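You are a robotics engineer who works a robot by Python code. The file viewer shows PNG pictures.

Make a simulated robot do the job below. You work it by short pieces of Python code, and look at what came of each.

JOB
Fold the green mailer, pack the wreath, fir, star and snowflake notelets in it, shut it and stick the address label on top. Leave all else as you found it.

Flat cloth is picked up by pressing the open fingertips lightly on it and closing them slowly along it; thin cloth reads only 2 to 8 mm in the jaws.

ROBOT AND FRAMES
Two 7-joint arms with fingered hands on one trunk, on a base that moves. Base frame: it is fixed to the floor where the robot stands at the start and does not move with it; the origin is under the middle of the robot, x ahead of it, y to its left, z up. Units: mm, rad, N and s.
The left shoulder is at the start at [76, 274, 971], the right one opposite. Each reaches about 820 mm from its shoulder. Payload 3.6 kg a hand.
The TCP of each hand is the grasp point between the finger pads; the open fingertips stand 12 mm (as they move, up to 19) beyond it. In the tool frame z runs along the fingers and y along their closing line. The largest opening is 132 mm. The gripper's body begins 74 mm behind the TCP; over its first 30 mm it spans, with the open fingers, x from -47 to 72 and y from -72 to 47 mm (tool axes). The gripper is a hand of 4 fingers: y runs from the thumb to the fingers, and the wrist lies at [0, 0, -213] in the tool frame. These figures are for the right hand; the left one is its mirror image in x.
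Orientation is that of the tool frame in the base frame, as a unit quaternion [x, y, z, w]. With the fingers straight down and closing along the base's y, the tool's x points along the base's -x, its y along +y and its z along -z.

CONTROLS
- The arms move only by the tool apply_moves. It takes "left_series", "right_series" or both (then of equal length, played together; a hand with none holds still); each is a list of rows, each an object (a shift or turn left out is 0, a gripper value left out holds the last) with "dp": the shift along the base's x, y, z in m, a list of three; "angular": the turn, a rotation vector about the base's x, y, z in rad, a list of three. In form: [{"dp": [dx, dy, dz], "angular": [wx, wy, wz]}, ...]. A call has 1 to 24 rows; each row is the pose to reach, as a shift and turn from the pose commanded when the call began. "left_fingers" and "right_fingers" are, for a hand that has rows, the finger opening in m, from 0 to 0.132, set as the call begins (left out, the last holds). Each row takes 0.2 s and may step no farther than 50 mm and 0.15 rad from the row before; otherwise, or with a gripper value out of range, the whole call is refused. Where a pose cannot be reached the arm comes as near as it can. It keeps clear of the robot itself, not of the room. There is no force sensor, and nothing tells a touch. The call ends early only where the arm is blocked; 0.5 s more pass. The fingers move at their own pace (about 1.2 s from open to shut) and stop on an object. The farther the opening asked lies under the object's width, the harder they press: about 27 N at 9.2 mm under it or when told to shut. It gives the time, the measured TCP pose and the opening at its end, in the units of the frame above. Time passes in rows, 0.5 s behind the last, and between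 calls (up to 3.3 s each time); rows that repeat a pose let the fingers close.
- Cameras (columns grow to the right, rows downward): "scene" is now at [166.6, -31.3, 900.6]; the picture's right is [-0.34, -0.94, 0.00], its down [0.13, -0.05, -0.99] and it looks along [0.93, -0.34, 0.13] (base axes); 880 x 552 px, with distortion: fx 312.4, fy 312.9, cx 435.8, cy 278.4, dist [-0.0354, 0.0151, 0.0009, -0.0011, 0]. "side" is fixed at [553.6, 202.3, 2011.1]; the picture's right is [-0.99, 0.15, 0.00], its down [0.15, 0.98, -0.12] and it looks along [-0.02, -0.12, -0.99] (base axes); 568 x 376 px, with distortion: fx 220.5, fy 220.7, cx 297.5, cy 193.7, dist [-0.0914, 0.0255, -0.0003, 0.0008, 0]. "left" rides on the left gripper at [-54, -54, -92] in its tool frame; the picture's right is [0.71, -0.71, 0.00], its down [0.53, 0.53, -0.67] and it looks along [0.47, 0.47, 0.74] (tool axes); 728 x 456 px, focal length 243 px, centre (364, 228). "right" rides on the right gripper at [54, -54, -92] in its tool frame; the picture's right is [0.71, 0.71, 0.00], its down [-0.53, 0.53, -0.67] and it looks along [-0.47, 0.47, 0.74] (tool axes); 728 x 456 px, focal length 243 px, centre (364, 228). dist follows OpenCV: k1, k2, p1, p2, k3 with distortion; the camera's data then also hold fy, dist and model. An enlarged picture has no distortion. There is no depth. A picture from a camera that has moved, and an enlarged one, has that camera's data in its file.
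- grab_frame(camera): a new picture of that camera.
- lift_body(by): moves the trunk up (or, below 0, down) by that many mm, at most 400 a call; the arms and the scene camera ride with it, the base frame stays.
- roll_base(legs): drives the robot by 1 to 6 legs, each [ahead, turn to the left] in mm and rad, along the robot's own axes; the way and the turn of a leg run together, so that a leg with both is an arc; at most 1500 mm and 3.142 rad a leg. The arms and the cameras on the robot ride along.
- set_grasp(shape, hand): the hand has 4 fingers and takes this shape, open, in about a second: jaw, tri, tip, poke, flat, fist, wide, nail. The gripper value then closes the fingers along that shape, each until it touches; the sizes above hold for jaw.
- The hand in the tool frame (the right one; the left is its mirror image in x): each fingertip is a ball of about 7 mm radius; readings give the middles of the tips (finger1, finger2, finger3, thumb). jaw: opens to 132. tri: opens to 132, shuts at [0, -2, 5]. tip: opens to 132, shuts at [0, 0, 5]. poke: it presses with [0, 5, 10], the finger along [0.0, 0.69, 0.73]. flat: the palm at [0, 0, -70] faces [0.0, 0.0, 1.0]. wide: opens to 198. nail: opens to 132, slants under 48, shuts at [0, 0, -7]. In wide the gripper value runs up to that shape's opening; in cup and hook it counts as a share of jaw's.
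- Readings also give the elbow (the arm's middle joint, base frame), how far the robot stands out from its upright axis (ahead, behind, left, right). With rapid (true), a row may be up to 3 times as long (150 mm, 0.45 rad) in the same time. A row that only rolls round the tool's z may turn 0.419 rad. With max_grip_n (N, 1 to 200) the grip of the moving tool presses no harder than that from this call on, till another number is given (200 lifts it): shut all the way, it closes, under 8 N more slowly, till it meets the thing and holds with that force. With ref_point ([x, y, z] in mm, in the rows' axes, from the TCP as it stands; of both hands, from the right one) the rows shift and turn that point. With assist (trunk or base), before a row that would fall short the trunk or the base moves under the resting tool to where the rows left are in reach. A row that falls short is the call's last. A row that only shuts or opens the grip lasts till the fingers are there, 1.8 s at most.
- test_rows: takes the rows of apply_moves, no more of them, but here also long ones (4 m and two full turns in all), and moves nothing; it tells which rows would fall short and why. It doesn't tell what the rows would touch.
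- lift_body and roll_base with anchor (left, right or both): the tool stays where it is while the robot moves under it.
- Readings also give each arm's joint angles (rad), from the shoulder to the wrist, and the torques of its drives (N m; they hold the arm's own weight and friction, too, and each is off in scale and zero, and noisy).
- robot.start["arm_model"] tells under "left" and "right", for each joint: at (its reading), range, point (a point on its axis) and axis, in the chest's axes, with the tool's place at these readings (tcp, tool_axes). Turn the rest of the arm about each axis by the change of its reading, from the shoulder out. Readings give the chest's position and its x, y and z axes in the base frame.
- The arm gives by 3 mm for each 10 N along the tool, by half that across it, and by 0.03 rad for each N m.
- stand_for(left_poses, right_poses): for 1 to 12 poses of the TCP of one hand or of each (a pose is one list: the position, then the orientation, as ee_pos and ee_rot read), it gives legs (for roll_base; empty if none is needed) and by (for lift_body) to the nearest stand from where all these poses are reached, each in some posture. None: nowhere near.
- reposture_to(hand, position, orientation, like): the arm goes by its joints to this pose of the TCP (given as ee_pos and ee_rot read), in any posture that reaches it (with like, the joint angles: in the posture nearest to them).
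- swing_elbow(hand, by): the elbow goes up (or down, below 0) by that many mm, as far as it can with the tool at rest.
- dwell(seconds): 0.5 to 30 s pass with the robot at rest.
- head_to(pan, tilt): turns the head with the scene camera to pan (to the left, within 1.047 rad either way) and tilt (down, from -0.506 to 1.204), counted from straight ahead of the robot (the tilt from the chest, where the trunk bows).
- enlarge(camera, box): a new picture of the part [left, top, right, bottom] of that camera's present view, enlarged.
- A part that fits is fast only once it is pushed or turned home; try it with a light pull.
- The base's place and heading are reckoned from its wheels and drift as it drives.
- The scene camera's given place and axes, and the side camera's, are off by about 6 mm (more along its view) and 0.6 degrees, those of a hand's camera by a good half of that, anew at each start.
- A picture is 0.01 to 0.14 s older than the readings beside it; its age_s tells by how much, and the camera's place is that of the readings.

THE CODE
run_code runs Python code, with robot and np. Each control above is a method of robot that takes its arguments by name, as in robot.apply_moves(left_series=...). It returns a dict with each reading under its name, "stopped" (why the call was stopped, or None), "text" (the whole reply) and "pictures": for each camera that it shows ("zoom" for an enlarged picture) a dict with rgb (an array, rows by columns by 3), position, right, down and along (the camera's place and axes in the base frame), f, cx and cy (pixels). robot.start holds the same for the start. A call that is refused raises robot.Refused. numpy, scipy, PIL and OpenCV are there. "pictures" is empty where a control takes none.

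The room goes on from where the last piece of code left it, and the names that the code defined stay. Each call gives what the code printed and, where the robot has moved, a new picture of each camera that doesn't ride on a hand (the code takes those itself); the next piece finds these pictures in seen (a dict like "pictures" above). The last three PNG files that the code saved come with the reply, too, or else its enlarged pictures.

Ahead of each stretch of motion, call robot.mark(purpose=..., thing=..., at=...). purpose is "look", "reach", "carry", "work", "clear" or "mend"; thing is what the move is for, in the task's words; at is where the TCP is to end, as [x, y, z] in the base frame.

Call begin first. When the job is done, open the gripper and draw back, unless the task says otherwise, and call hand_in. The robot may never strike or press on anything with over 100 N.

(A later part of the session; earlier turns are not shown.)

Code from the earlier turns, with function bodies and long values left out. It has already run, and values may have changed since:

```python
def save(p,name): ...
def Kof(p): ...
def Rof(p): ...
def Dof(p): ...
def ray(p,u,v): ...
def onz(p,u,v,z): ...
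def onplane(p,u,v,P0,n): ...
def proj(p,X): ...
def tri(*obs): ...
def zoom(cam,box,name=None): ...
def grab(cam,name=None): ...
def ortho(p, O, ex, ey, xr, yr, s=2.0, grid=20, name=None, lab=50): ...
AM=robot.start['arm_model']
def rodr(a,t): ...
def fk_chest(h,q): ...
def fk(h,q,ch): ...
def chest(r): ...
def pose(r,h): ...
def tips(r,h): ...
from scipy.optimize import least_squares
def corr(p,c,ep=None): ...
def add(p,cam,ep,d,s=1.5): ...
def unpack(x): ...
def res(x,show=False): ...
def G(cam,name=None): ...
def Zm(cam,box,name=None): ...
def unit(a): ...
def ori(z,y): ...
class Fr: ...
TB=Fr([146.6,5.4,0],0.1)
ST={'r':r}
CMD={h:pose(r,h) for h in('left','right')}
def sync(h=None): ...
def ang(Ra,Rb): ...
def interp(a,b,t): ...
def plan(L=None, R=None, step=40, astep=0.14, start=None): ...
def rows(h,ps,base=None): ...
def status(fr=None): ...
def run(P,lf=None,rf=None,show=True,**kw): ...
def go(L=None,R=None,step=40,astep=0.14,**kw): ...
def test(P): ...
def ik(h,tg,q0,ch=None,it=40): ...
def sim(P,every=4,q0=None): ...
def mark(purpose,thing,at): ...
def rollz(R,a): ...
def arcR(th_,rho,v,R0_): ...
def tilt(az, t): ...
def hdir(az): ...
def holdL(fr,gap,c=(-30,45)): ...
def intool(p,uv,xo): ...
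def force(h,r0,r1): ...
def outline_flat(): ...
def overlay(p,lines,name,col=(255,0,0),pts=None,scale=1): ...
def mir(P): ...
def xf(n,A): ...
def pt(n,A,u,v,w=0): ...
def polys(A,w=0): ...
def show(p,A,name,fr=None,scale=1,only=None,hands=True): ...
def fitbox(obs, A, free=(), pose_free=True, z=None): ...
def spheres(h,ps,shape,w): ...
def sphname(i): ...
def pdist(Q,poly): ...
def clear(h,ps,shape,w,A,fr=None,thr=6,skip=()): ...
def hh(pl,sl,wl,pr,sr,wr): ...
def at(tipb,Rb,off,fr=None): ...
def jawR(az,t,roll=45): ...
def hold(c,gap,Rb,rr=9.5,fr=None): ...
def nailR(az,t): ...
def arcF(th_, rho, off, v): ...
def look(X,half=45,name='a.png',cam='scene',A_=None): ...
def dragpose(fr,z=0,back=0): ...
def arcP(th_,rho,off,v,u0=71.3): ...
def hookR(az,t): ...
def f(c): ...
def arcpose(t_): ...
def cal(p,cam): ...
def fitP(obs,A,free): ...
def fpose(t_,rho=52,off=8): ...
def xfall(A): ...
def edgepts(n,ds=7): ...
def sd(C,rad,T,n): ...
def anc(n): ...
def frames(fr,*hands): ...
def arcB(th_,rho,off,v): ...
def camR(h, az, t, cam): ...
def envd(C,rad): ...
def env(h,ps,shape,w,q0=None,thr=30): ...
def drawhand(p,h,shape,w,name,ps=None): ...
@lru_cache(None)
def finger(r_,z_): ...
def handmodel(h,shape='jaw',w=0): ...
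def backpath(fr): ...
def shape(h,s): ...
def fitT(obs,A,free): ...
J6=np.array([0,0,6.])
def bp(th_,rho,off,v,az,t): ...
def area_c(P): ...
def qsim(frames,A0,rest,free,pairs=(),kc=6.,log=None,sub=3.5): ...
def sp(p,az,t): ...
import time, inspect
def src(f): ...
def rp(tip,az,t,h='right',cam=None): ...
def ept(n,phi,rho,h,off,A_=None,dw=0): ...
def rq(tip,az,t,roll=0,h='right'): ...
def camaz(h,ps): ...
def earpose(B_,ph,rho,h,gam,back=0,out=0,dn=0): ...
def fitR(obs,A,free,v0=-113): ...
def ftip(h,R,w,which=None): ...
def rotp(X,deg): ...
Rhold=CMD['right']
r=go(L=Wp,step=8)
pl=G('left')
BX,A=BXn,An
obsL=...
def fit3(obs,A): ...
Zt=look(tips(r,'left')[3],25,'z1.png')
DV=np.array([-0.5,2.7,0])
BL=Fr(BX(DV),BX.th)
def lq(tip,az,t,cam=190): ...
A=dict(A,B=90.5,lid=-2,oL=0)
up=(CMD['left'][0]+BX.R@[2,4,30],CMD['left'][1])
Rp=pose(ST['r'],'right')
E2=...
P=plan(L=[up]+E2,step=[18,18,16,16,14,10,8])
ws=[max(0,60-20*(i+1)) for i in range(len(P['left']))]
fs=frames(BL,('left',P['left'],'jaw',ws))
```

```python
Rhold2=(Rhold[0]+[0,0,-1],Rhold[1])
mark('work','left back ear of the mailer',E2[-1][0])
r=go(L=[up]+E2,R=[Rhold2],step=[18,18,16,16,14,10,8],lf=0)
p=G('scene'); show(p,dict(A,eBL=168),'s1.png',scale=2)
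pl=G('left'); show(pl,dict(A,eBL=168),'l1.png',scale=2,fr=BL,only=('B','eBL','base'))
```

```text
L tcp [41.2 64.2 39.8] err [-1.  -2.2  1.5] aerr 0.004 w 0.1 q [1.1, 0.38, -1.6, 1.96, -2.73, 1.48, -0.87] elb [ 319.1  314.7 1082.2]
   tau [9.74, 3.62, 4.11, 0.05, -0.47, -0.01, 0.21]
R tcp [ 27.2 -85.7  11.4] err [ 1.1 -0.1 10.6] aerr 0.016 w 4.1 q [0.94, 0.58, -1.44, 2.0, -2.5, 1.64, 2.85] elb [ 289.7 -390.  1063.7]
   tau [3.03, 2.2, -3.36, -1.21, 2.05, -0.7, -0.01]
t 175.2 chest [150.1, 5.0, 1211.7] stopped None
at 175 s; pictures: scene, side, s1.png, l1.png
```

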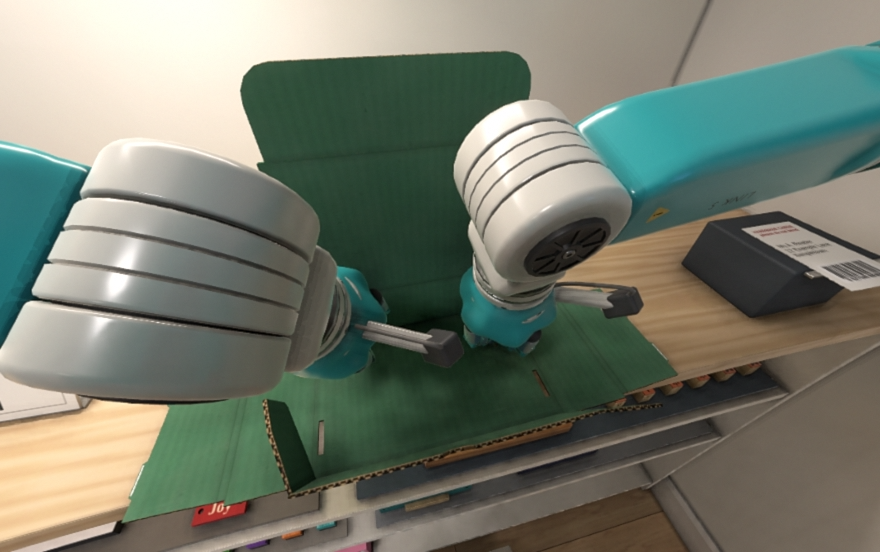

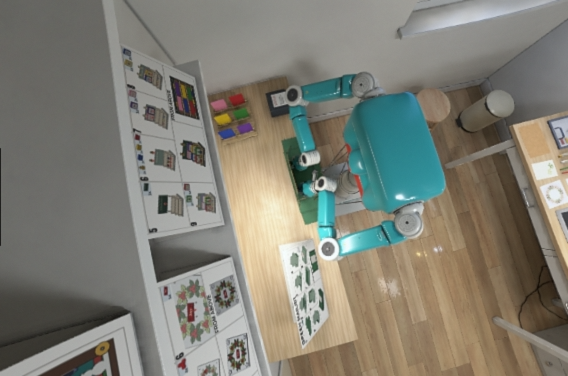

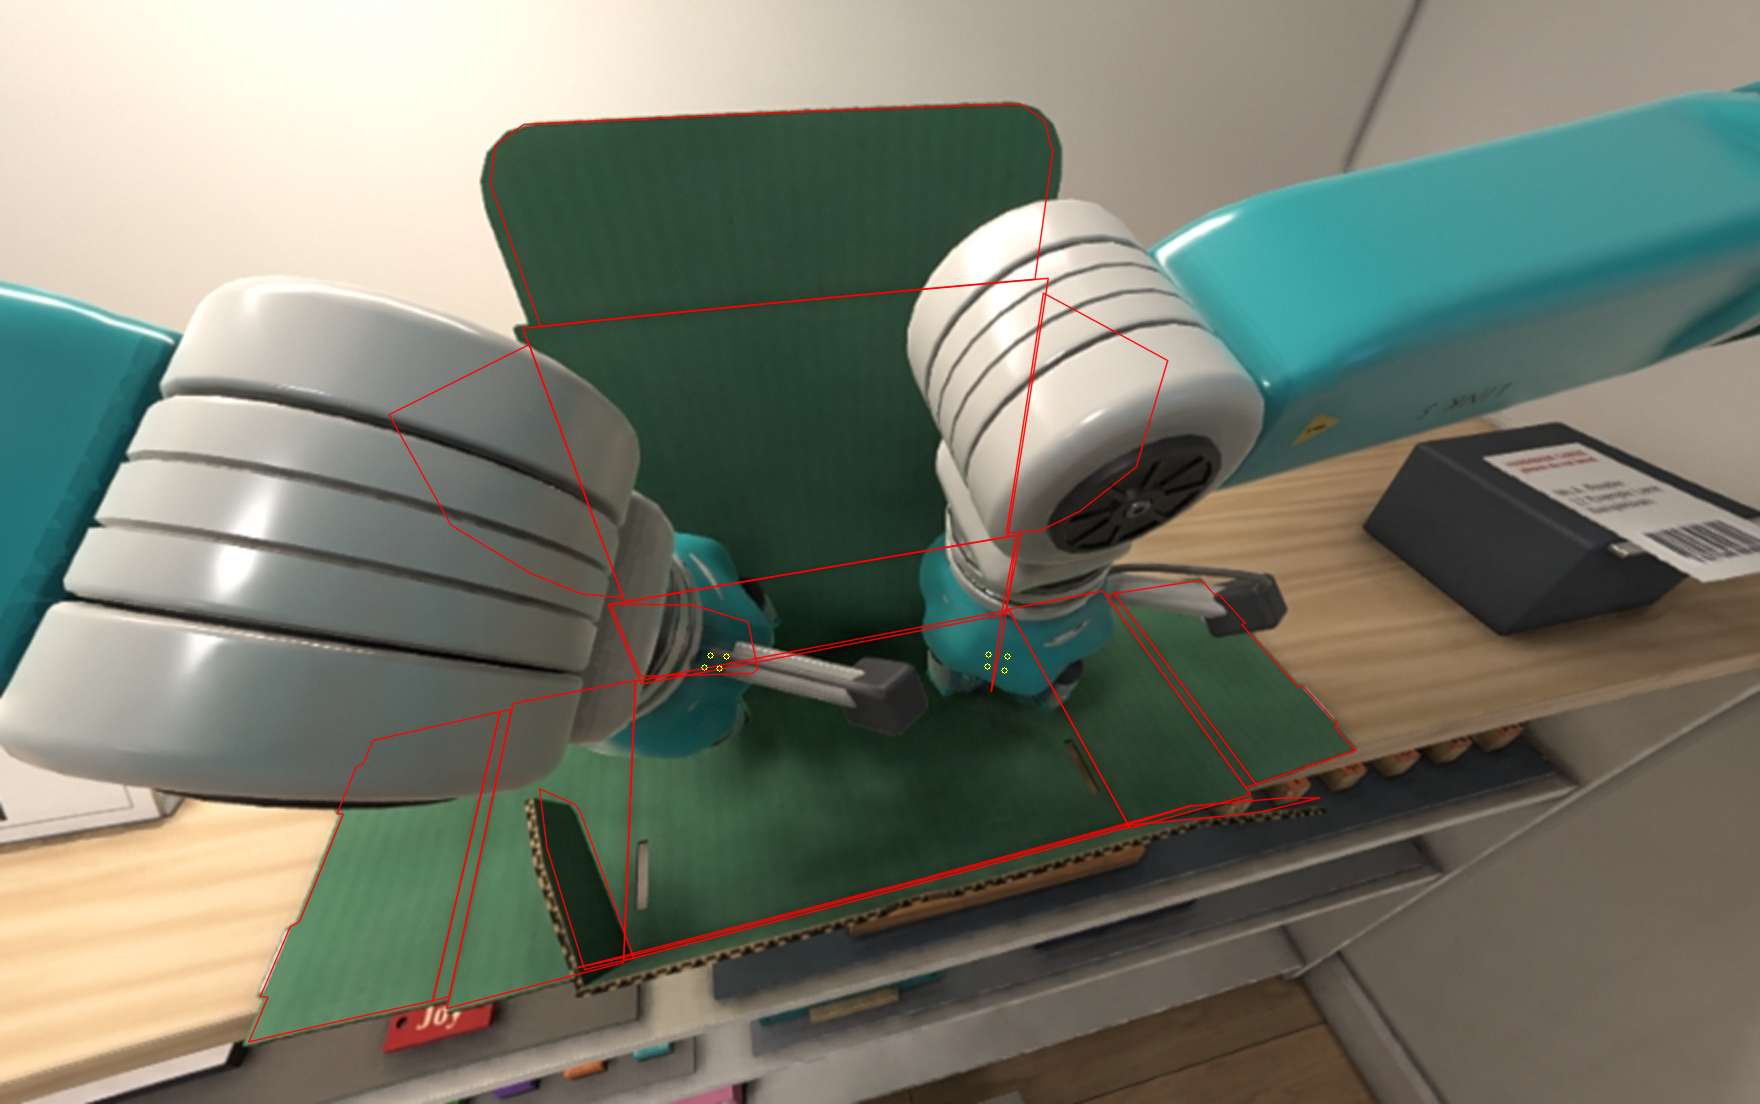

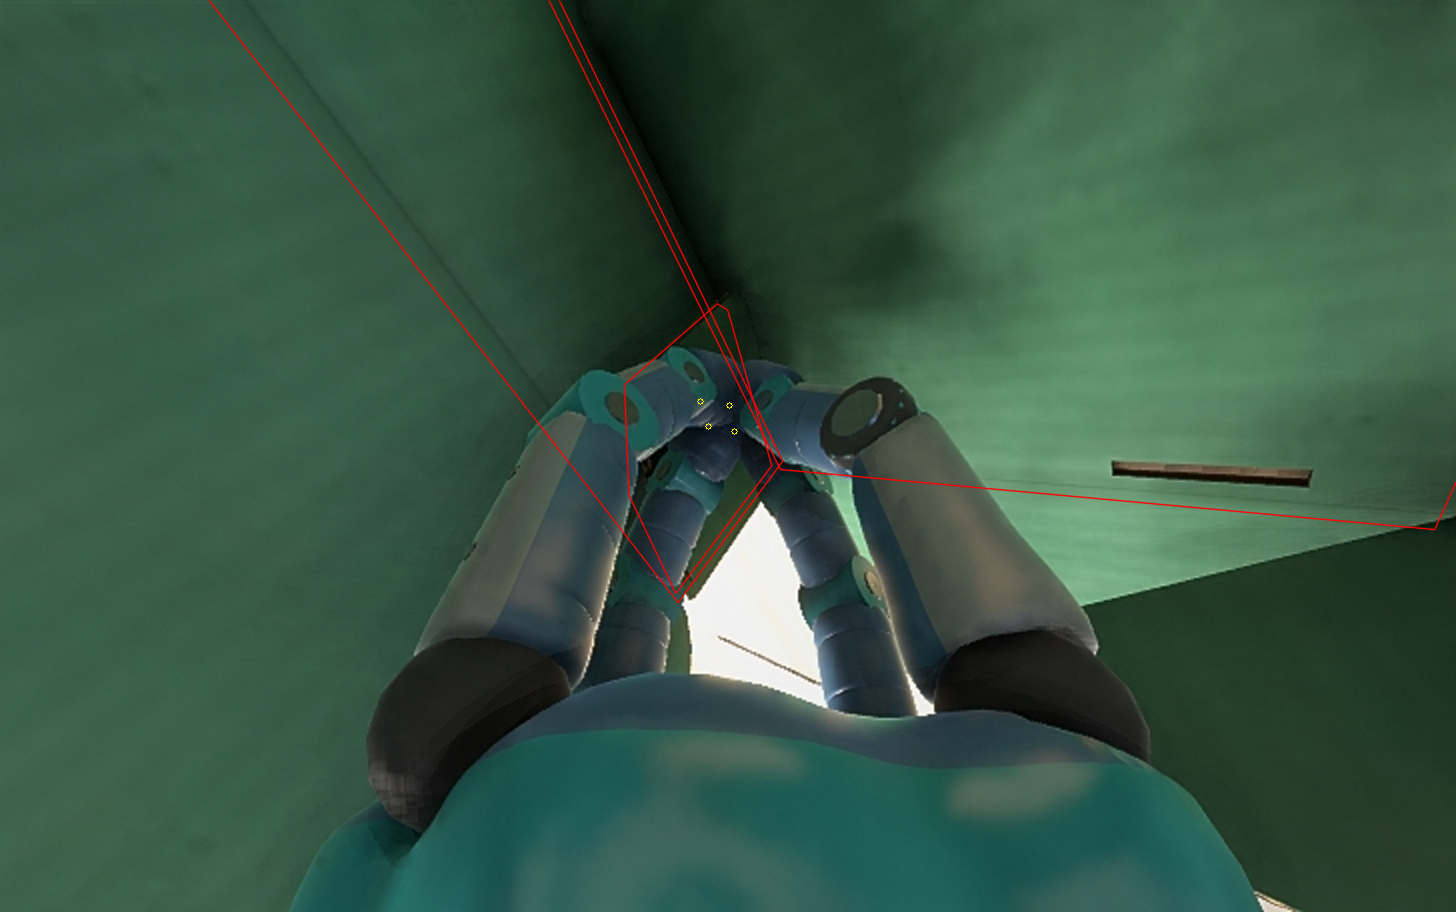

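```python
E3=[lq(ept('eBL',ph,rho,h,off),az,t,cam) for ph,rho,h,off,az,t,cam in [(150,50,40,14,146,28,232),(130,47,42,15,120,26,226),(108,43,42,15,102,28,222),(90,42,44,16,96,30,222),(74,44,50,24,96,28,224)]]
for w in E3: print(clear('left',w,'jaw',0,dict(A,F=67,eFL=69),fr=BL,thr=12,skip=('eBL',)))
r=go(L=E3,step=13)
p=G('scene'); show(p,dict(A,eBL=90,F=66,eFL=69),'s1.png',scale=2)
pl=G('left'); show(pl,dict(A,eBL=90,F=66,eFL=69),'l1.png',scale=2,fr=BL,only=('B','eBL','base','eFL'))
```

```text
['lid:f25 12']
['dL:f25 12']
['eFL:th5 12', 'dL:f24 5']
['dL:f20 4']
[]
L tcp [ 33.8 150.9  54. ] err [-0.6  0.2  0.5] aerr 0.004 w 0.1 q [1.23, 0.89, -1.69, 2.02, -1.96, 0.64, -1.7] elb [ 300.6  449.5 1177.9]
   tau [9.8, 5.76, 3.91, -0.68, 0.04, -0.44, 0.16]
R tcp [ 27.2 -85.7  11.4] err [ 1.1 -0.1 10.6] aerr 0.016 w 4.1 q [0.94, 0.58, -1.44, 2.0, -2.5, 1.64, 2.85] elb [ 288.  -390.5 1063.6]
   tau [3.45, 2.29, -3.05, -1.07, 2.1, -0.71, -0.03]
t 177.7 chest [150.1, 5.9, 1212.4] stopped None
at 178 s; pictures: scene, side, s1.png, l1.png
```

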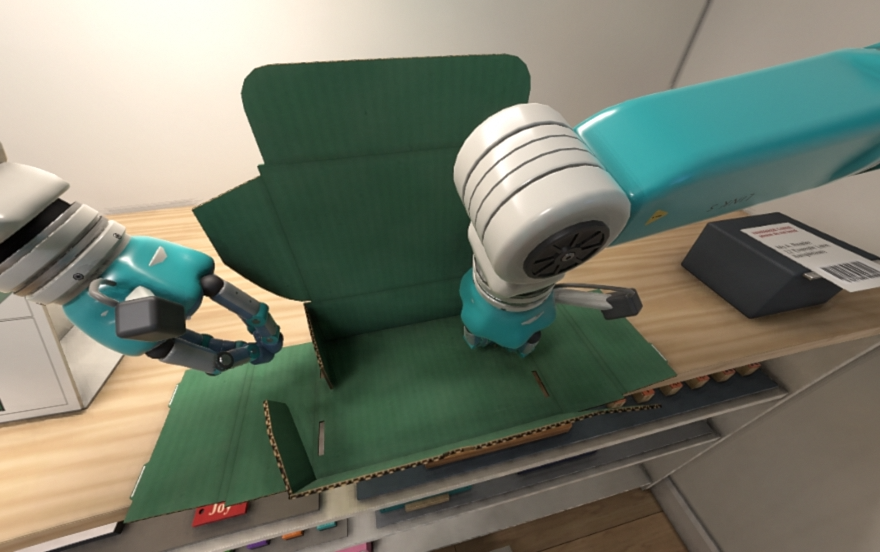

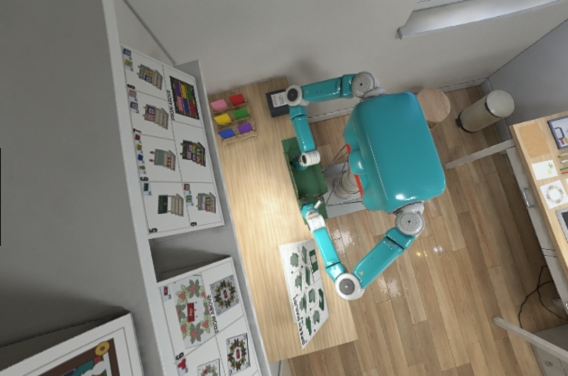

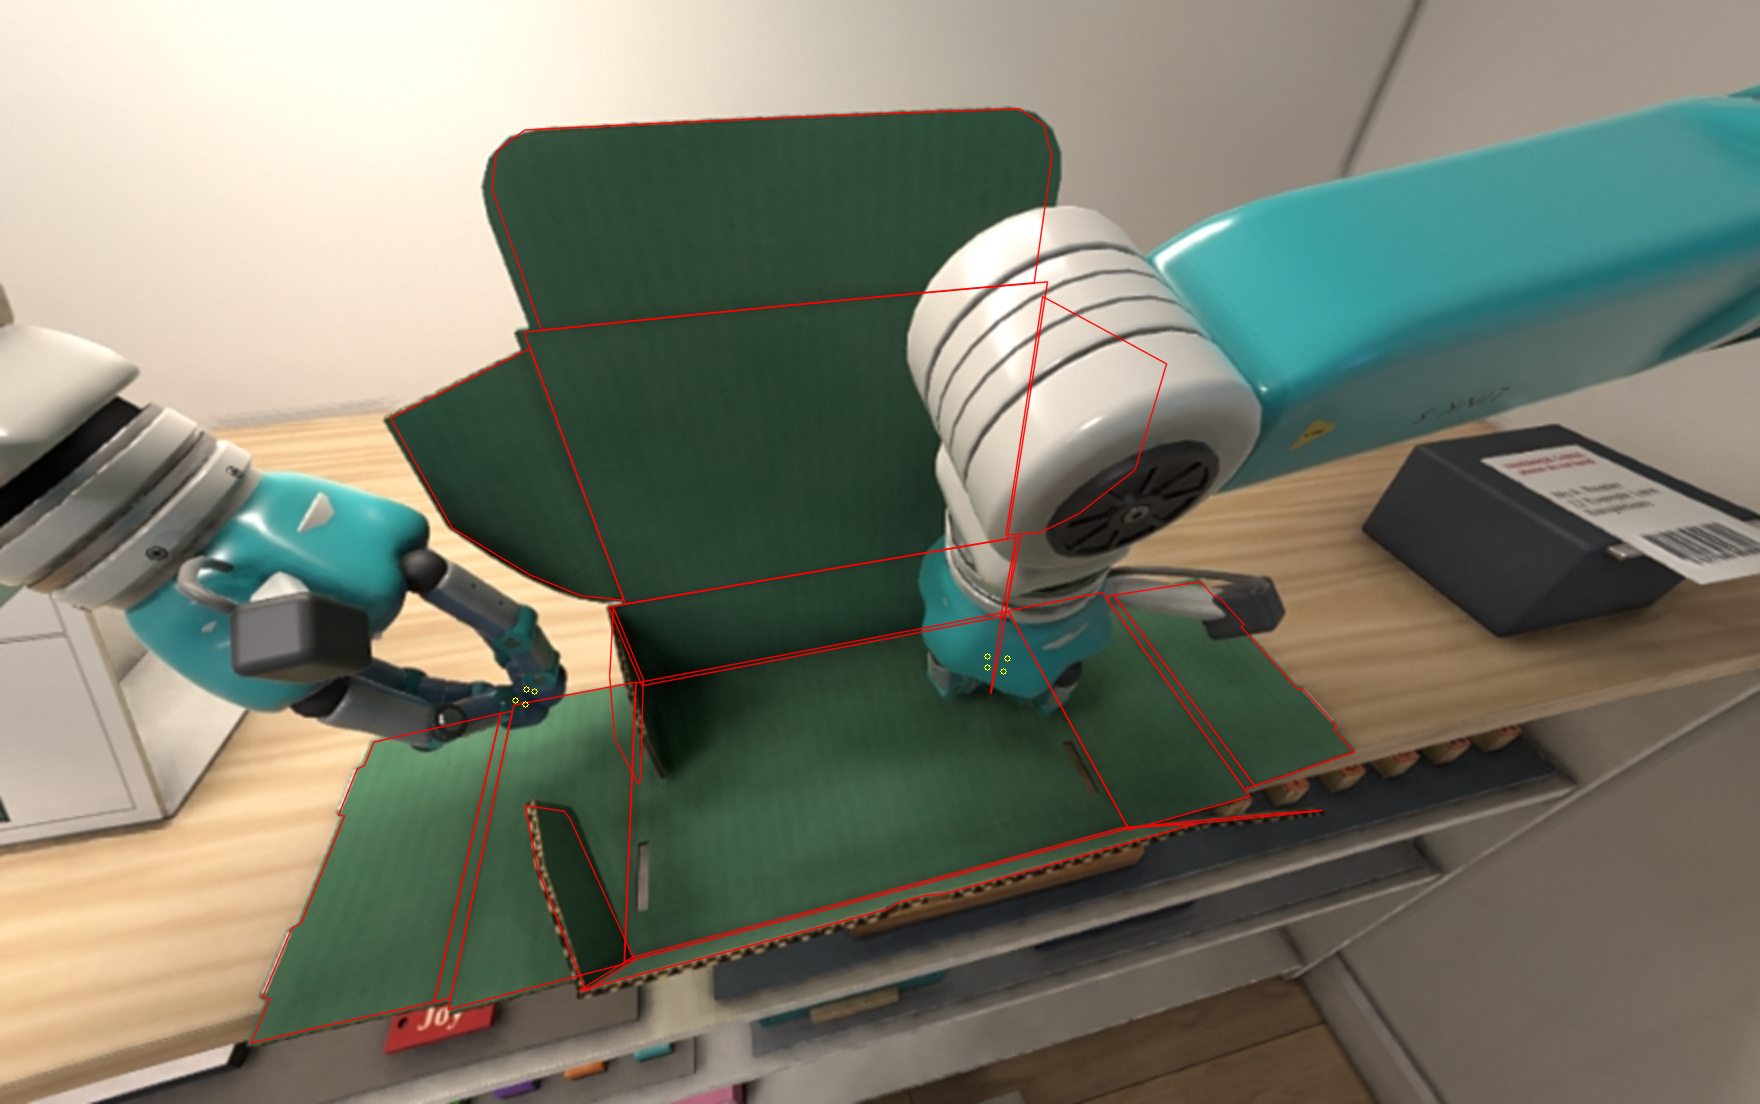

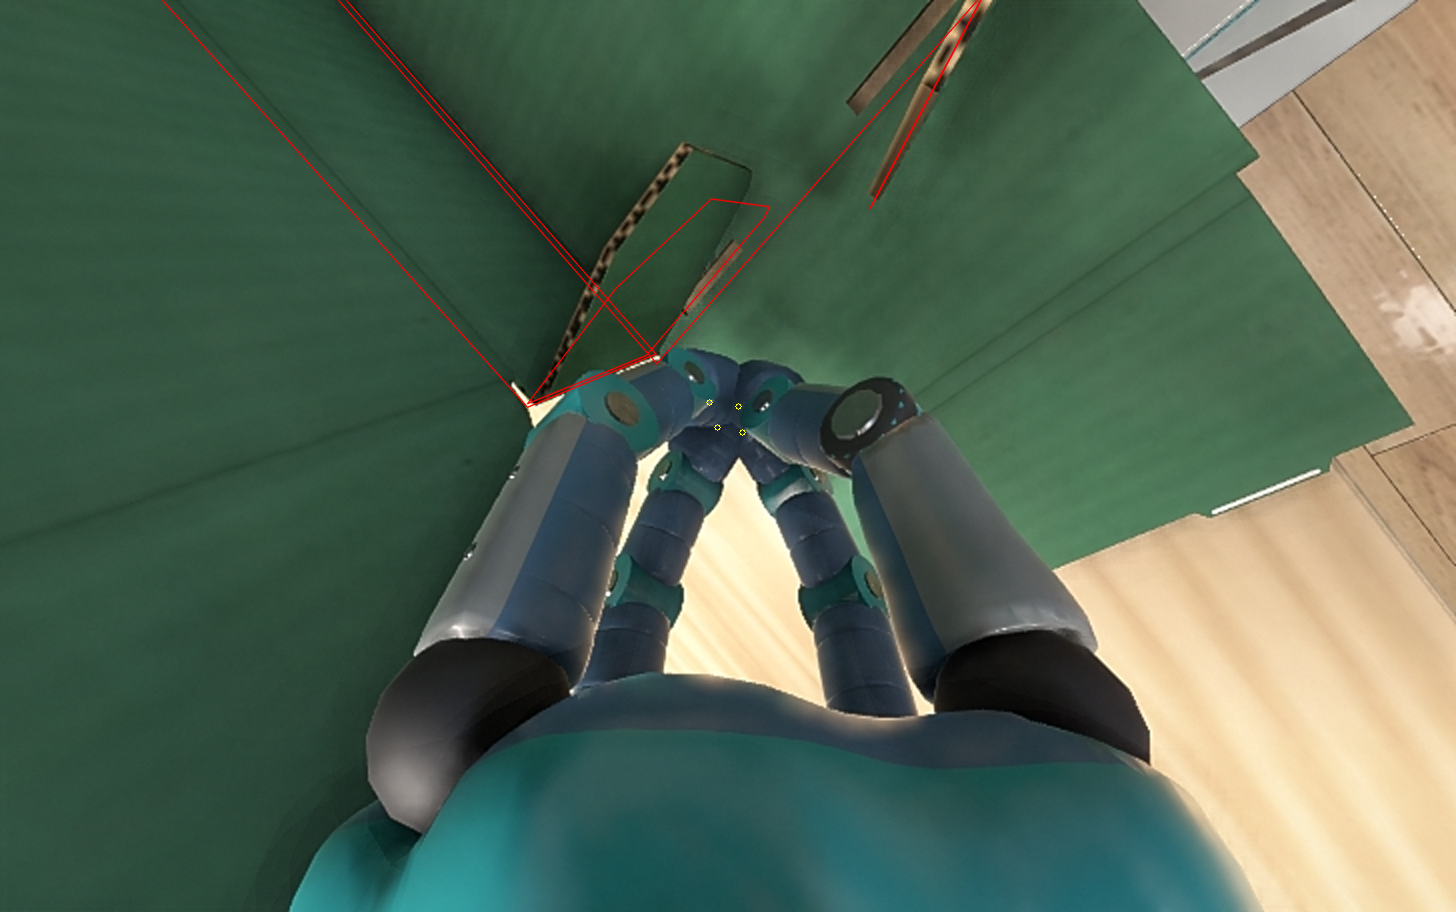

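```python
s_=src(qsim)
old=s_[s_.index("                for n in free:\n                    if abs(A[n])>2"):s_.index("                if np.abs(s.x-xs).max()<1.0")]
s_=s_.replace(old,"                for n in free: rest[n]=float(np.clip(rest.get(n,0),A[n]-68,A[n]+68))\n")
exec(s_)
obs=[(pl,(684/2,144/2),'eBL',(117.9,176.7,0)),(pl,(752/2,170/2),'eBL',(78,176.7,-3)),(p,(665/2,778/2),'eBL',(78,176.7,0)),(p,(531/2,801/2),'eFL',(-117.9,176.7,-1.5)),(p,(579/2,990/2),'F',(-136,110,0))]
_,An=fitbox(obs[2:],dict(A,eBL=100,F=66,eFL=69),free=('eBL','F','eFL'),pose_free=False); A=An
def rolp(h,anchor,X,psi,s,lam,chi=0,fr=None):
    # X: (u,v,w) of the named fingertip, v given for the left side; returns pose, opening
    ps,la,ch=np.radians([psi,lam,chi]); e=np.array([0,np.cos(ps),np.sin(ps)]); z0=np.array([0,-np.sin(ps),np.cos(ps)]); U=np.array([1.,0,0])
    z=np.cos(la)*z0+np.sin(la)*U; f=-np.cos(la)*U+np.sin(la)*z0; Q=rodr([0,0,1],ch); e,z,f=Q@e,Q@z,Q@f
    c=np.array(X,float)+s*({'O':0.5,'I':-0.5}[anchor[0]]*e+{'B':0.5,'F':-0.5}[anchor[1]]*f)
    tp={k:c+s*(a*e+b*f)/2 for k,a,b in [('OB',-1,-1),('IB',1,-1),('OF',-1,1),('IF',1,1)]}
    if h=='right': M=np.array([1,-1,1.]); c,e,z=c*M,e*M,z*M
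    R=rollz(ori(z,-e),np.radians(-45 if h=='right' else 45))
    return at(c,R,[0,0,5.2],fr or BL),s*np.sqrt(2)-13.2,tp
K=[('IB',(-85,222,-16),118,76,0,45),('IB',(-62,222,-14),118,76,0,45),('IB',(-61,222,4),118,76,0,45),('IB',(-48,219,28),118,76,0,45),('IB',(-42,206,58),118,76,0,42),('IB',(-40,184,86),116,76,3,33),
('IB',(-34,150,104),114,76,10,16),('OB',(-28,152,36),114,76,16,4),('OB',(-27,134,42),116,76,20,0),('OB',(-27,122.5,44),120,76,22,0),('OB',(-27,122.5,41),131,76,24,0),('OB',(-27,122.5,36),142,76,25,0),
('OB',(-27,122.5,36),152,68,27,0),('OB',(-29,122.5,36),160,60,28,0),('OB',(-35,122.5,35),168,52,27,0),('OB',(-42,122.5,33),176,44,25,0),('OB',(-49,122.5,30),182,36,23,0),('OB',(-55,122.5,27),184,29,21,0),('OB',(-60,122,25),182,23,20,0)]
for k in K:
    ps,w,tp=rolp('left',*k); print(round(w),{a:np.round(b).astype(int).tolist() for a,b in tp.items()},'wrist',np.round(TB.inv(ps[0]-213*ps[1][:,2])))
```

```text
res [-0.7 -1.8  0.   0.  -0.5 -0. ] shift [0. 0. 0.] dth 0.00 deg {'eBL': 100.8, 'F': 65.9, 'eFL': 72.5}
94 {'OB': [-110, 247, -83], 'IB': [-85, 222, -16], 'OF': [-164, 193, -83], 'IF': [-139, 168, -16]} wrist [ 66. 288. 856.]
94 {'OB': [-87, 247, -81], 'IB': [-62, 222, -14], 'OF': [-141, 193, -81], 'IF': [-116, 168, -14]} wrist [ 89. 288. 858.]
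94 {'OB': [-86, 247, -63], 'IB': [-61, 222, 4], 'OF': [-140, 193, -63], 'IF': [-115, 168, 4]} wrist [ 90. 288. 876.]
94 {'OB': [-73, 244, -39], 'IB': [-48, 219, 28], 'OF': [-127, 190, -39], 'IF': [-102, 165, 28]} wrist [103. 286. 900.]
94 {'OB': [-66, 233, -9], 'IB': [-42, 206, 58], 'OF': [-122, 182, -9], 'IF': [-98, 155, 58]} wrist [116. 282. 930.]
94 {'OB': [-58, 212, 18], 'IB': [-40, 184, 86], 'OF': [-120, 168, 16], 'IF': [-102, 140, 84]} wrist [131. 279. 949.]
94 {'OB': [-43, 180, 35], 'IB': [-34, 150, 104], 'OF': [-111, 147, 29], 'IF': [-103, 118, 99]} wrist [164. 273. 957.]
94 {'OB': [-28, 152, 36], 'IB': [-26, 121, 105], 'OF': [-100, 128, 27], 'IF': [-97, 97, 97]} wrist [192. 258. 955.]
94 {'OB': [-27, 134, 42], 'IB': [-27, 101, 110], 'OF': [-98, 111, 31], 'IF': [-98, 77, 99]} wrist [191. 237. 963.]
94 {'OB': [-27, 122, 44], 'IB': [-27, 85, 110], 'OF': [-97, 98, 30], 'IF': [-97, 60, 96]} wrist [185. 213. 974.]
94 {'OB': [-27, 122, 41], 'IB': [-27, 73, 98], 'OF': [-96, 99, 21], 'IF': [-96, 49, 78]} wrist [179. 183. 993.]
94 {'OB': [-27, 122, 36], 'IB': [-27, 63, 83], 'OF': [-96, 103, 11], 'IF': [-96, 43, 57]} wrist [ 177.  151. 1005.]
83 {'OB': [-27, 122, 36], 'IB': [-27, 62, 68], 'OF': [-88, 108, 9], 'IF': [-88, 48, 41]} wrist [ 175.  123. 1013.]
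72 {'OB': [-29, 122, 36], 'IB': [-29, 66, 57], 'OF': [-82, 113, 10], 'IF': [-82, 56, 30]} wrist [ 174.  102. 1017.]
60 {'OB': [-35, 122, 35], 'IB': [-35, 72, 46], 'OF': [-81, 118, 12], 'IF': [-81, 67, 23]} wrist [ 175.   82. 1022.]
49 {'OB': [-42, 122, 33], 'IB': [-42, 79, 36], 'OF': [-82, 121, 14], 'IF': [-82, 77, 18]} wrist [ 179.   60. 1025.]
38 {'OB': [-49, 122, 30], 'IB': [-49, 87, 29], 'OF': [-82, 123, 16], 'IF': [-82, 87, 15]} wrist [ 183.   44. 1026.]
28 {'OB': [-55, 122, 27], 'IB': [-55, 94, 25], 'OF': [-82, 123, 17], 'IF': [-82, 94, 15]} wrist [ 187.   41. 1027.]
19 {'OB': [-60, 122, 25], 'IB': [-60, 99, 24], 'OF': [-82, 122, 17], 'IF': [-82, 99, 16]} wrist [ 188.   50. 1028.]
at 178 s; pictures: none, as the robot has not moved
```

```python
K=[('IB',(-85,222,-16),118,76,0,45),('IB',(-62,222,-15),118,76,0,45),('IB',(-61,222,4),118,76,0,45),('IB',(-48,219,28),118,76,0,45),('IB',(-42,206,58),118,76,0,42),('IB',(-40,184,86),116,76,3,33),
('IB',(-34,152,102),114,76,10,16),('OB',(-28,156,34),114,76,16,4),('OB',(-27,136,41),115,76,20,0),('OB',(-27,122.5,44),120,76,22,0),('OB',(-27,122.5,41),131,76,24,0),('OB',(-27,122.5,36),142,76,25,0),
('OB',(-27,122.5,37),151,69,22,0),('OB',(-27,122.5,38),159,60,14,0),('OB',(-30,122.5,37),167,52,8,0),('OB',(-38,122.5,35),176,44,4,0),('OB',(-46,122.5,31),182,36,2,0),('OB',(-53,122.5,27),184,29,0,0),('OB',(-58,122,25),182,24,0,0)]
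def dense(h,K,step=9,fr=None):
    ps=[];ws=[];ix=[]
    for i in range(len(K)-1):
        a,wa,_=rolp(h,*K[i],fr=fr); b,wb,_=rolp(h,*K[i+1],fr=fr); n=max(1,int(np.ceil(max(np.linalg.norm(a[0]-b[0])/step,ang(a[1],b[1])/0.1))))
        for j in range(n): ps.append(interp(a,b,(j+1)/n)); ws.append(wa+(wb-wa)*(j+1)/n); ix.append(i+1)
    return ps,ws,ix
ps,ws,ix=dense('left',K)
print(len(ps),ix)
q=ik('left',ps[0],[0.3,1.0,-1.0,2.0,-2.2,0.5,-0.5],it=200)[0]; print(q)
env('left',ps,'jaw',ws,q0=q,thr=40)
A0=dict(A,F=77,eFL=88,oL=0,sL=0,iL=0)
t0=time.time()
n1=ix.index(8)
hist,rest=qsim(frames(BL,('left',ps[:n1],'jaw',ws[:n1])),A0,dict(A0),['oL','sL','iL'],log=2)
print(time.time()-t0)
```

```text
46 [1, 1, 1, 2, 2, 2, 3, 3, 3, 3, 4, 4, 4, 4, 5, 5, 5, 5, 6, 6, 6, 6, 7, 7, 7, 8, 8, 8, 9, 9, 10, 10, 11, 11, 12, 12, 13, 13, 14, 14, 15, 15, 16, 16, 17, 18]
[-0.5  0.7 -0.7  2.  -2.6  0.1 -1.2]
left ik err 29.3 joint margins [0.62, 0.5, 1.23, 0.18, 0.0, 0.25, 1.32] {'table': '1@4 f111'}
0 {'oL': 0, 'sL': 0, 'iL': 0} []
2 {'oL': 2, 'sL': 2, 'iL': 1} ['iL:f18 0.1']
4 {'oL': 6, 'sL': 5, 'iL': 5} ['iL:f18 0.4']
6 {'oL': 9, 'sL': 8, 'iL': 8} ['iL:f17 1.2']
8 {'oL': 12, 'sL': 11, 'iL': 10} ['iL:f17 0.6']
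10 {'oL': 15, 'sL': 13, 'iL': 13} ['iL:f19 1.2']
12 {'oL': 20, 'sL': 17, 'iL': 16} ['iL:f111 0.6']
14 {'oL': 31, 'sL': 15, 'iL': 13} ['iL:f111 1.2']
16 {'oL': 37, 'sL': 19, 'iL': 17} ['iL:f111 1.4']
18 {'oL': 42, 'sL': 24, 'iL': 21} ['iL:f111 1.7']
20 {'oL': 47, 'sL': 28, 'iL': 26} ['iL:f111 2.0']
22 {'oL': 51, 'sL': 33, 'iL': 31} ['iL:f111 2.3']
24 {'oL': 49, 'sL': 42, 'iL': 39} ['oL:f211 0.3', 'iL:f111 2.3']
2.7732269763946533
at 178 s; pictures: none, as the robot has not moved
```

```python
print(np.round(AM['left']['range'],2).tolist())
t0=time.time()
prs=[('eBL','oL'),('eBL','sL'),('eBL','iL'),('eFL','oL'),('eFL','sL'),('eFL','iL')]
hist2,rest2=qsim(frames(BL,('left',ps[n1-1:],'jaw',ws[n1-1:])),hist[-1],rest,['oL','sL','iL','eBL','eFL','F'],pairs=prs,log=1)
print(time.time()-t0)
```

```text
[[-1.15, 2.97], [-0.4, 2.57], [-2.57, 2.57], [0.03, 2.51], [-2.86, 2.86], [-2.01, 2.01], [-3.0, 3.0]]
0 {'oL': 49, 'sL': 42, 'iL': 39, 'eBL': 101, 'eFL': 88, 'F': 77} ['oL:f211 0.2', 'iL:f111 2.3']
1 {'oL': 56, 'sL': 40, 'iL': 37, 'eBL': 101, 'eFL': 88, 'F': 77} ['oL:f211 0.7', 'iL:f111 2.3']
2 {'oL': 64, 'sL': 36, 'iL': 33, 'eBL': 101, 'eFL': 88, 'F': 77} ['oL:f211 1.3', 'iL:f111 2.1']
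3 {'oL': 72, 'sL': 32, 'iL': 29, 'eBL': 101, 'eFL': 88, 'F': 77} ['oL:f211 1.7', 'iL:f111 1.9']
4 {'oL': 80, 'sL': 28, 'iL': 26, 'eBL': 101, 'eFL': 88, 'F': 77} ['oL:f211 1.8', 'iL:f111 1.8']
5 {'oL': 89, 'sL': 24, 'iL': 22, 'eBL': 101, 'eFL': 90, 'F': 77} ['oL:f211 2.2', 'iL:f111 1.5']
6 {'oL': 89, 'sL': 29, 'iL': 26, 'eBL': 101, 'eFL': 90, 'F': 77} ['oL:f211 1.6', 'iL:f111 2.0']
7 {'oL': 89, 'sL': 33, 'iL': 31, 'eBL': 101, 'eFL': 90, 'F': 77} ['oL:f211 1.6', 'iL:f111 2.3']
8 {'oL': 89, 'sL': 39, 'iL': 36, 'eBL': 101, 'eFL': 91, 'F': 77} ['oL:f211 1.5', 'iL:f111 2.7']
9 {'oL': 89, 'sL': 44, 'iL': 41, 'eBL': 101, 'eFL': 91, 'F': 78} ['oL:f211 2.1', 'iL:f111 2.9']
10 {'oL': 88, 'sL': 48, 'iL': 44, 'eBL': 101, 'eFL': 91, 'F': 78} ['oL:f211 2.5', 'iL:f111 3.1']
11 {'oL': 89, 'sL': 51, 'iL': 48, 'eBL': 101, 'eFL': 91, 'F': 79} ['oL:f211 2.8', 'iL:f111 3.5']
12 {'oL': 89, 'sL': 55, 'iL': 51, 'eBL': 101, 'eFL': 90, 'F': 81} ['F:th11 0.4', 'oL:f211 3.3', 'iL:f111 3.9']
13 {'oL': 88, 'sL': 59, 'iL': 54, 'eBL': 101, 'eFL': 90, 'F': 84} ['F:th11 0.8', 'oL:f211 3.9', 'iL:f111 4.3']
14 {'oL': 88, 'sL': 63, 'iL': 58, 'eBL': 101, 'eFL': 90, 'F': 86} ['F:th11 1.1', 'oL:f211 4.7', 'iL:f111 4.8']
15 {'oL': 88, 'sL': 66, 'iL': 62, 'eBL': 100, 'eFL': 90, 'F': 88} ['F:th11 1.4', 'oL:f211 5.7', 'iL:f111 5.2']
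16 {'oL': 88, 'sL': 71, 'iL': 66, 'eBL': 96, 'eFL': 90, 'F': 88} ['F:th11 1.5', 'oL:f211 6.7', 'iL:f111 5.5']
17 {'oL': 87, 'sL': 78, 'iL': 67, 'eBL': 93, 'eFL': 90, 'F': 87} ['F:th11 1.5', 'oL:f211 6.9', 'iL:f111 5.7']
18 {'oL': 88, 'sL': 85, 'iL': 68, 'eBL': 91, 'eFL': 90, 'F': 87} ['F:th11 1.3', 'oL:f211 4.5', 'iL:f111 6.0']
19 {'oL': 88, 'sL': 90, 'iL': 70, 'eBL': 90, 'eFL': 90, 'F': 86} ['F:th11 1.1', 'oL:f211 2.2', 'iL:f111 6.2']
20 {'oL': 89, 'sL': 96, 'iL': 76, 'eBL': 90, 'eFL': 90, 'F': 86} ['F:th11 1.0', 'iL:f111 6.3']
21 {'oL': 89, 'sL': 94, 'iL': 84, 'eBL': 90, 'eFL': 90, 'F': 86} ['F:th11 1.2', 'oL:f211 1.6', 'iL:f111 6.6']
15.629252910614014
at 178 s; pictures: none, as the robot has not moved
```

```python
F2=[lq(ept('eFL',ph,rho,h,off,dw=dw),az,t,cam) for ph,rho,h,off,dw,az,t,cam in [(68,50,26,24,0,100,40,222),(92,48,23,14,0,98,42,220),(116,48,23,14,-1,90,36,218),(136,50,23,14,-3,76,30,214),(149,51,23,14,-5,62,26,212),(158,51,23,14,-6,54,25,210)]]
F2r=[F2[3],F2[2],lq(ept('eFL',84,46,32,18,dw=-4),98,36,222)]
F3=[lq([-88,150,50],105,34,228),lq([-126,122,50],112,32,232),lq([-124,88,48],118,32,236),lq([-91,85,48],120,32,236),lq([-112,100,46],122,36,240)]
for w in F2+F2r+F3: print(np.round(BL.inv(w[0]+w[1]@J6)),clear('left',w,'jaw',0,dict(A,F=62,eFL=88),fr=BL,thr=8,skip=('eFL',) if any(w is x for x in F2+F2r) else ()))
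P=plan(L=F2+F2r+F3,step=16)
env('left',P['left'],'jaw',0,thr=50)
hist,rest=qsim(frames(BL,('left',P['left'],'jaw',0)),A,dict(A),['eBL','eFL','F'],log=2)
print(max(h['eFL'] for h in hist),max(h['F'] for h in hist))
H0=[rolp('left',*k)[0] for k in K]
a={'left_series':rows('left',[F2[1],F2[4],F3[1],F3[3],F3[4],interp(F3[4],H0[0],0.5)]+H0[:1]+H0[2:])}
print(robot.test_rows(**a)['text'])
```

```text
[-48. 151.  37.] []
[-36. 122.  39.] []
[-36. 102.  40.] []
[-42.  84.  39.] []
[-49.  73.  37.] []
[-55.  68.  34.] []
[-42.  84.  39.] []
[-36. 102.  40.] []
[-48. 133.  47.] []
[-88. 150.  50.] []
[-126.  122.   50.] []
[-124.   88.   48.] ['F:f29 1']
[-91.  85.  48.] ['F:th11 -8', 'eFL:f38 -8']
[-112.  100.   46.] ['F:f29 -8', 'eFL:f29 -6']
left ik err 53.3 joint margins [1.47, 0.95, 0.76, 0.01, 0.0, 0.61, 1.13] {'table': '28@13 f311'}
0 {'eBL': 101, 'eFL': 72, 'F': 67} []
2 {'eBL': 101, 'eFL': 72, 'F': 67} []
4 {'eBL': 101, 'eFL': 72, 'F': 67} []
6 {'eBL': 101, 'eFL': 76, 'F': 67} ['eFL:f19 0.1']
8 {'eBL': 101, 'eFL': 105, 'F': 66} ['eFL:f19 1.0']
10 {'eBL': 101, 'eFL': 126, 'F': 64} ['eFL:f110 1.2']
12 {'eBL': 101, 'eFL': 146, 'F': 61} ['eFL:th11 1.2']
14 {'eBL': 101, 'eFL': 145, 'F': 63} ['eFL:th10 1.2']
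16 {'eBL': 101, 'eFL': 126, 'F': 65} ['eFL:f110 0.9']
18 {'eBL': 101, 'eFL': 107, 'F': 67} ['eFL:f19 0.6']
20 {'eBL': 101, 'eFL': 88, 'F': 67} []
22 {'eBL': 101, 'eFL': 88, 'F': 67} []
24 {'eBL': 101, 'eFL': 88, 'F': 67} []
26 {'eBL': 101, 'eFL': 88, 'F': 67} []
28 {'eBL': 101, 'eFL': 88, 'F': 67} []
30 {'eBL': 101, 'eFL': 88, 'F': 74} ['F:f28 0.9']
32 {'eBL': 101, 'eFL': 88, 'F': 94} ['F:f28 3.7']
34 {'eBL': 101, 'eFL': 88, 'F': 74} ['F:f28 0.8']
156.2783849350862 93.61819208352975
left hand would fall short: row 5, 6, 7, 17, 18, 19, 20, 21, 22, 23, 24 (row 5: joint 5 at its end (1 is at the shoulder); short by 18.0 mm and 0.052 rad; another posture of the arm reaches the last pose; with assist the robot looks for a place from which the rows are in reach)
left fingertips at the last pose, as now bent (base frame): [[406.0, 86.0, 829.0], [404.0, 93.0, 829.0], [397.0, 93.0, 829.0], [399.0, 86.0, 828.0]]
at 178 s; pictures: scene, side
```

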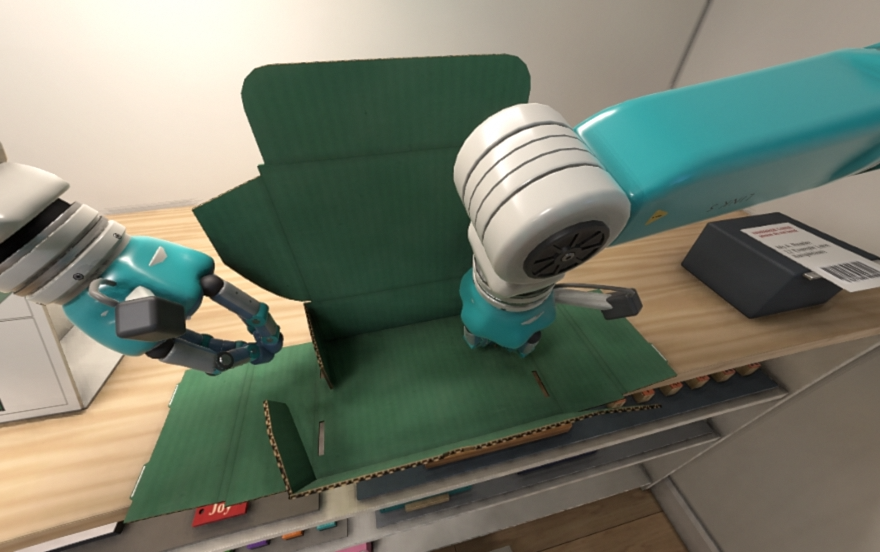

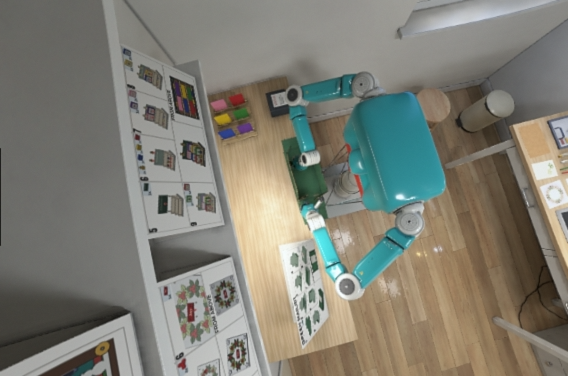

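```python
def iksols(h,tg,n=40,seed=0):
    rg=np.array(AM[h]['range']); rs=np.random.RandomState(seed); out=[]
    for _ in range(n):
        q0=rg[:,0]+(rg[:,1]-rg[:,0])*rs.rand(7); q,e,pts=ik(h,tg,q0,it=60)
        if e<0.5: out.append((q,TB.inv(pts[3])))
    return out
for i in (1,5,9,11,14,18):
    tg=H0[i]; S_=iksols('left',tg,30)
    print(i,'wrist',np.round(TB.inv(tg[0]-213*tg[1][:,2])))
    S_=[s for s in S_ if s[1][1]>300]
    for br in (1,-1):
        T_=sorted([s for s in S_ if s[0][5]*br>0],key=lambda s:s[1][0])
        for q,el in T_[::max(1,len(T_)//4)]: print('   ',np.round(q,2).tolist(),np.round(el))
```

```text
1 wrist [ 89. 288. 857.]
    [0.02, 0.97, -1.36, 2.04, 1.95, 0.53, 0.9] [  32.  524. 1014.]
    [-0.36, 0.8, -0.86, 2.03, -0.72, -0.17, -2.95] [-72. 486. 993.]
    [-0.34, 0.82, -0.9, 2.03, -0.84, -0.19, -2.8] [-64. 491. 995.]
5 wrist [131. 279. 949.]
    [-0.44, 0.68, -0.58, 2.33, -2.47, 0.48, -1.26] [-92. 461. 980.]
    [-0.3, 0.85, -0.76, 2.34, 0.29, -0.38, 2.38] [-47. 501. 999.]
    [0.21, 1.09, -1.36, 2.35, -0.72, -0.51, -2.66] [  79.  545. 1051.]
    [0.28, 1.1, -1.44, 2.36, -0.78, -0.55, -2.57] [  94.  545. 1057.]
9 wrist [185. 213. 974.]
    [-0.07, 0.62, -0.81, 2.3, -2.6, 0.68, -1.21] [ 15. 446. 946.]
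    [-0.05, 0.64, -0.84, 2.3, 0.51, -0.67, 1.98] [ 22. 451. 949.]
    [0.44, 0.88, -1.36, 2.32, -0.14, -0.55, 2.96] [ 150.  497. 1020.]
    [0.82, 0.88, -1.77, 2.32, -0.53, -0.68, -2.72] [ 232.  480. 1076.]
    [1.27, 0.67, -2.26, 2.3, -0.76, -0.99, -2.18] [ 319.  400. 1149.]
11 wrist [ 177.  151. 1005.]
    [-0.23, 0.2, -0.73, 2.32, 0.15, -1.26, 1.66] [-34. 324. 908.]
14 wrist [ 246.   93. 1053.]
    [0.55, 0.41, -1.08, 2.18, -2.56, 1.71, -0.86] [203. 367. 968.]
    [1.29, 0.54, -1.74, 2.19, -2.31, 1.14, -0.22] [ 336.  350. 1151.]
18 wrist [ 263.   51. 1045.]
    [0.67, 0.32, -1.15, 2.03, -2.38, 1.9, -0.79] [234. 332. 982.]
at 178 s; pictures: none, as the robot has not moved
```

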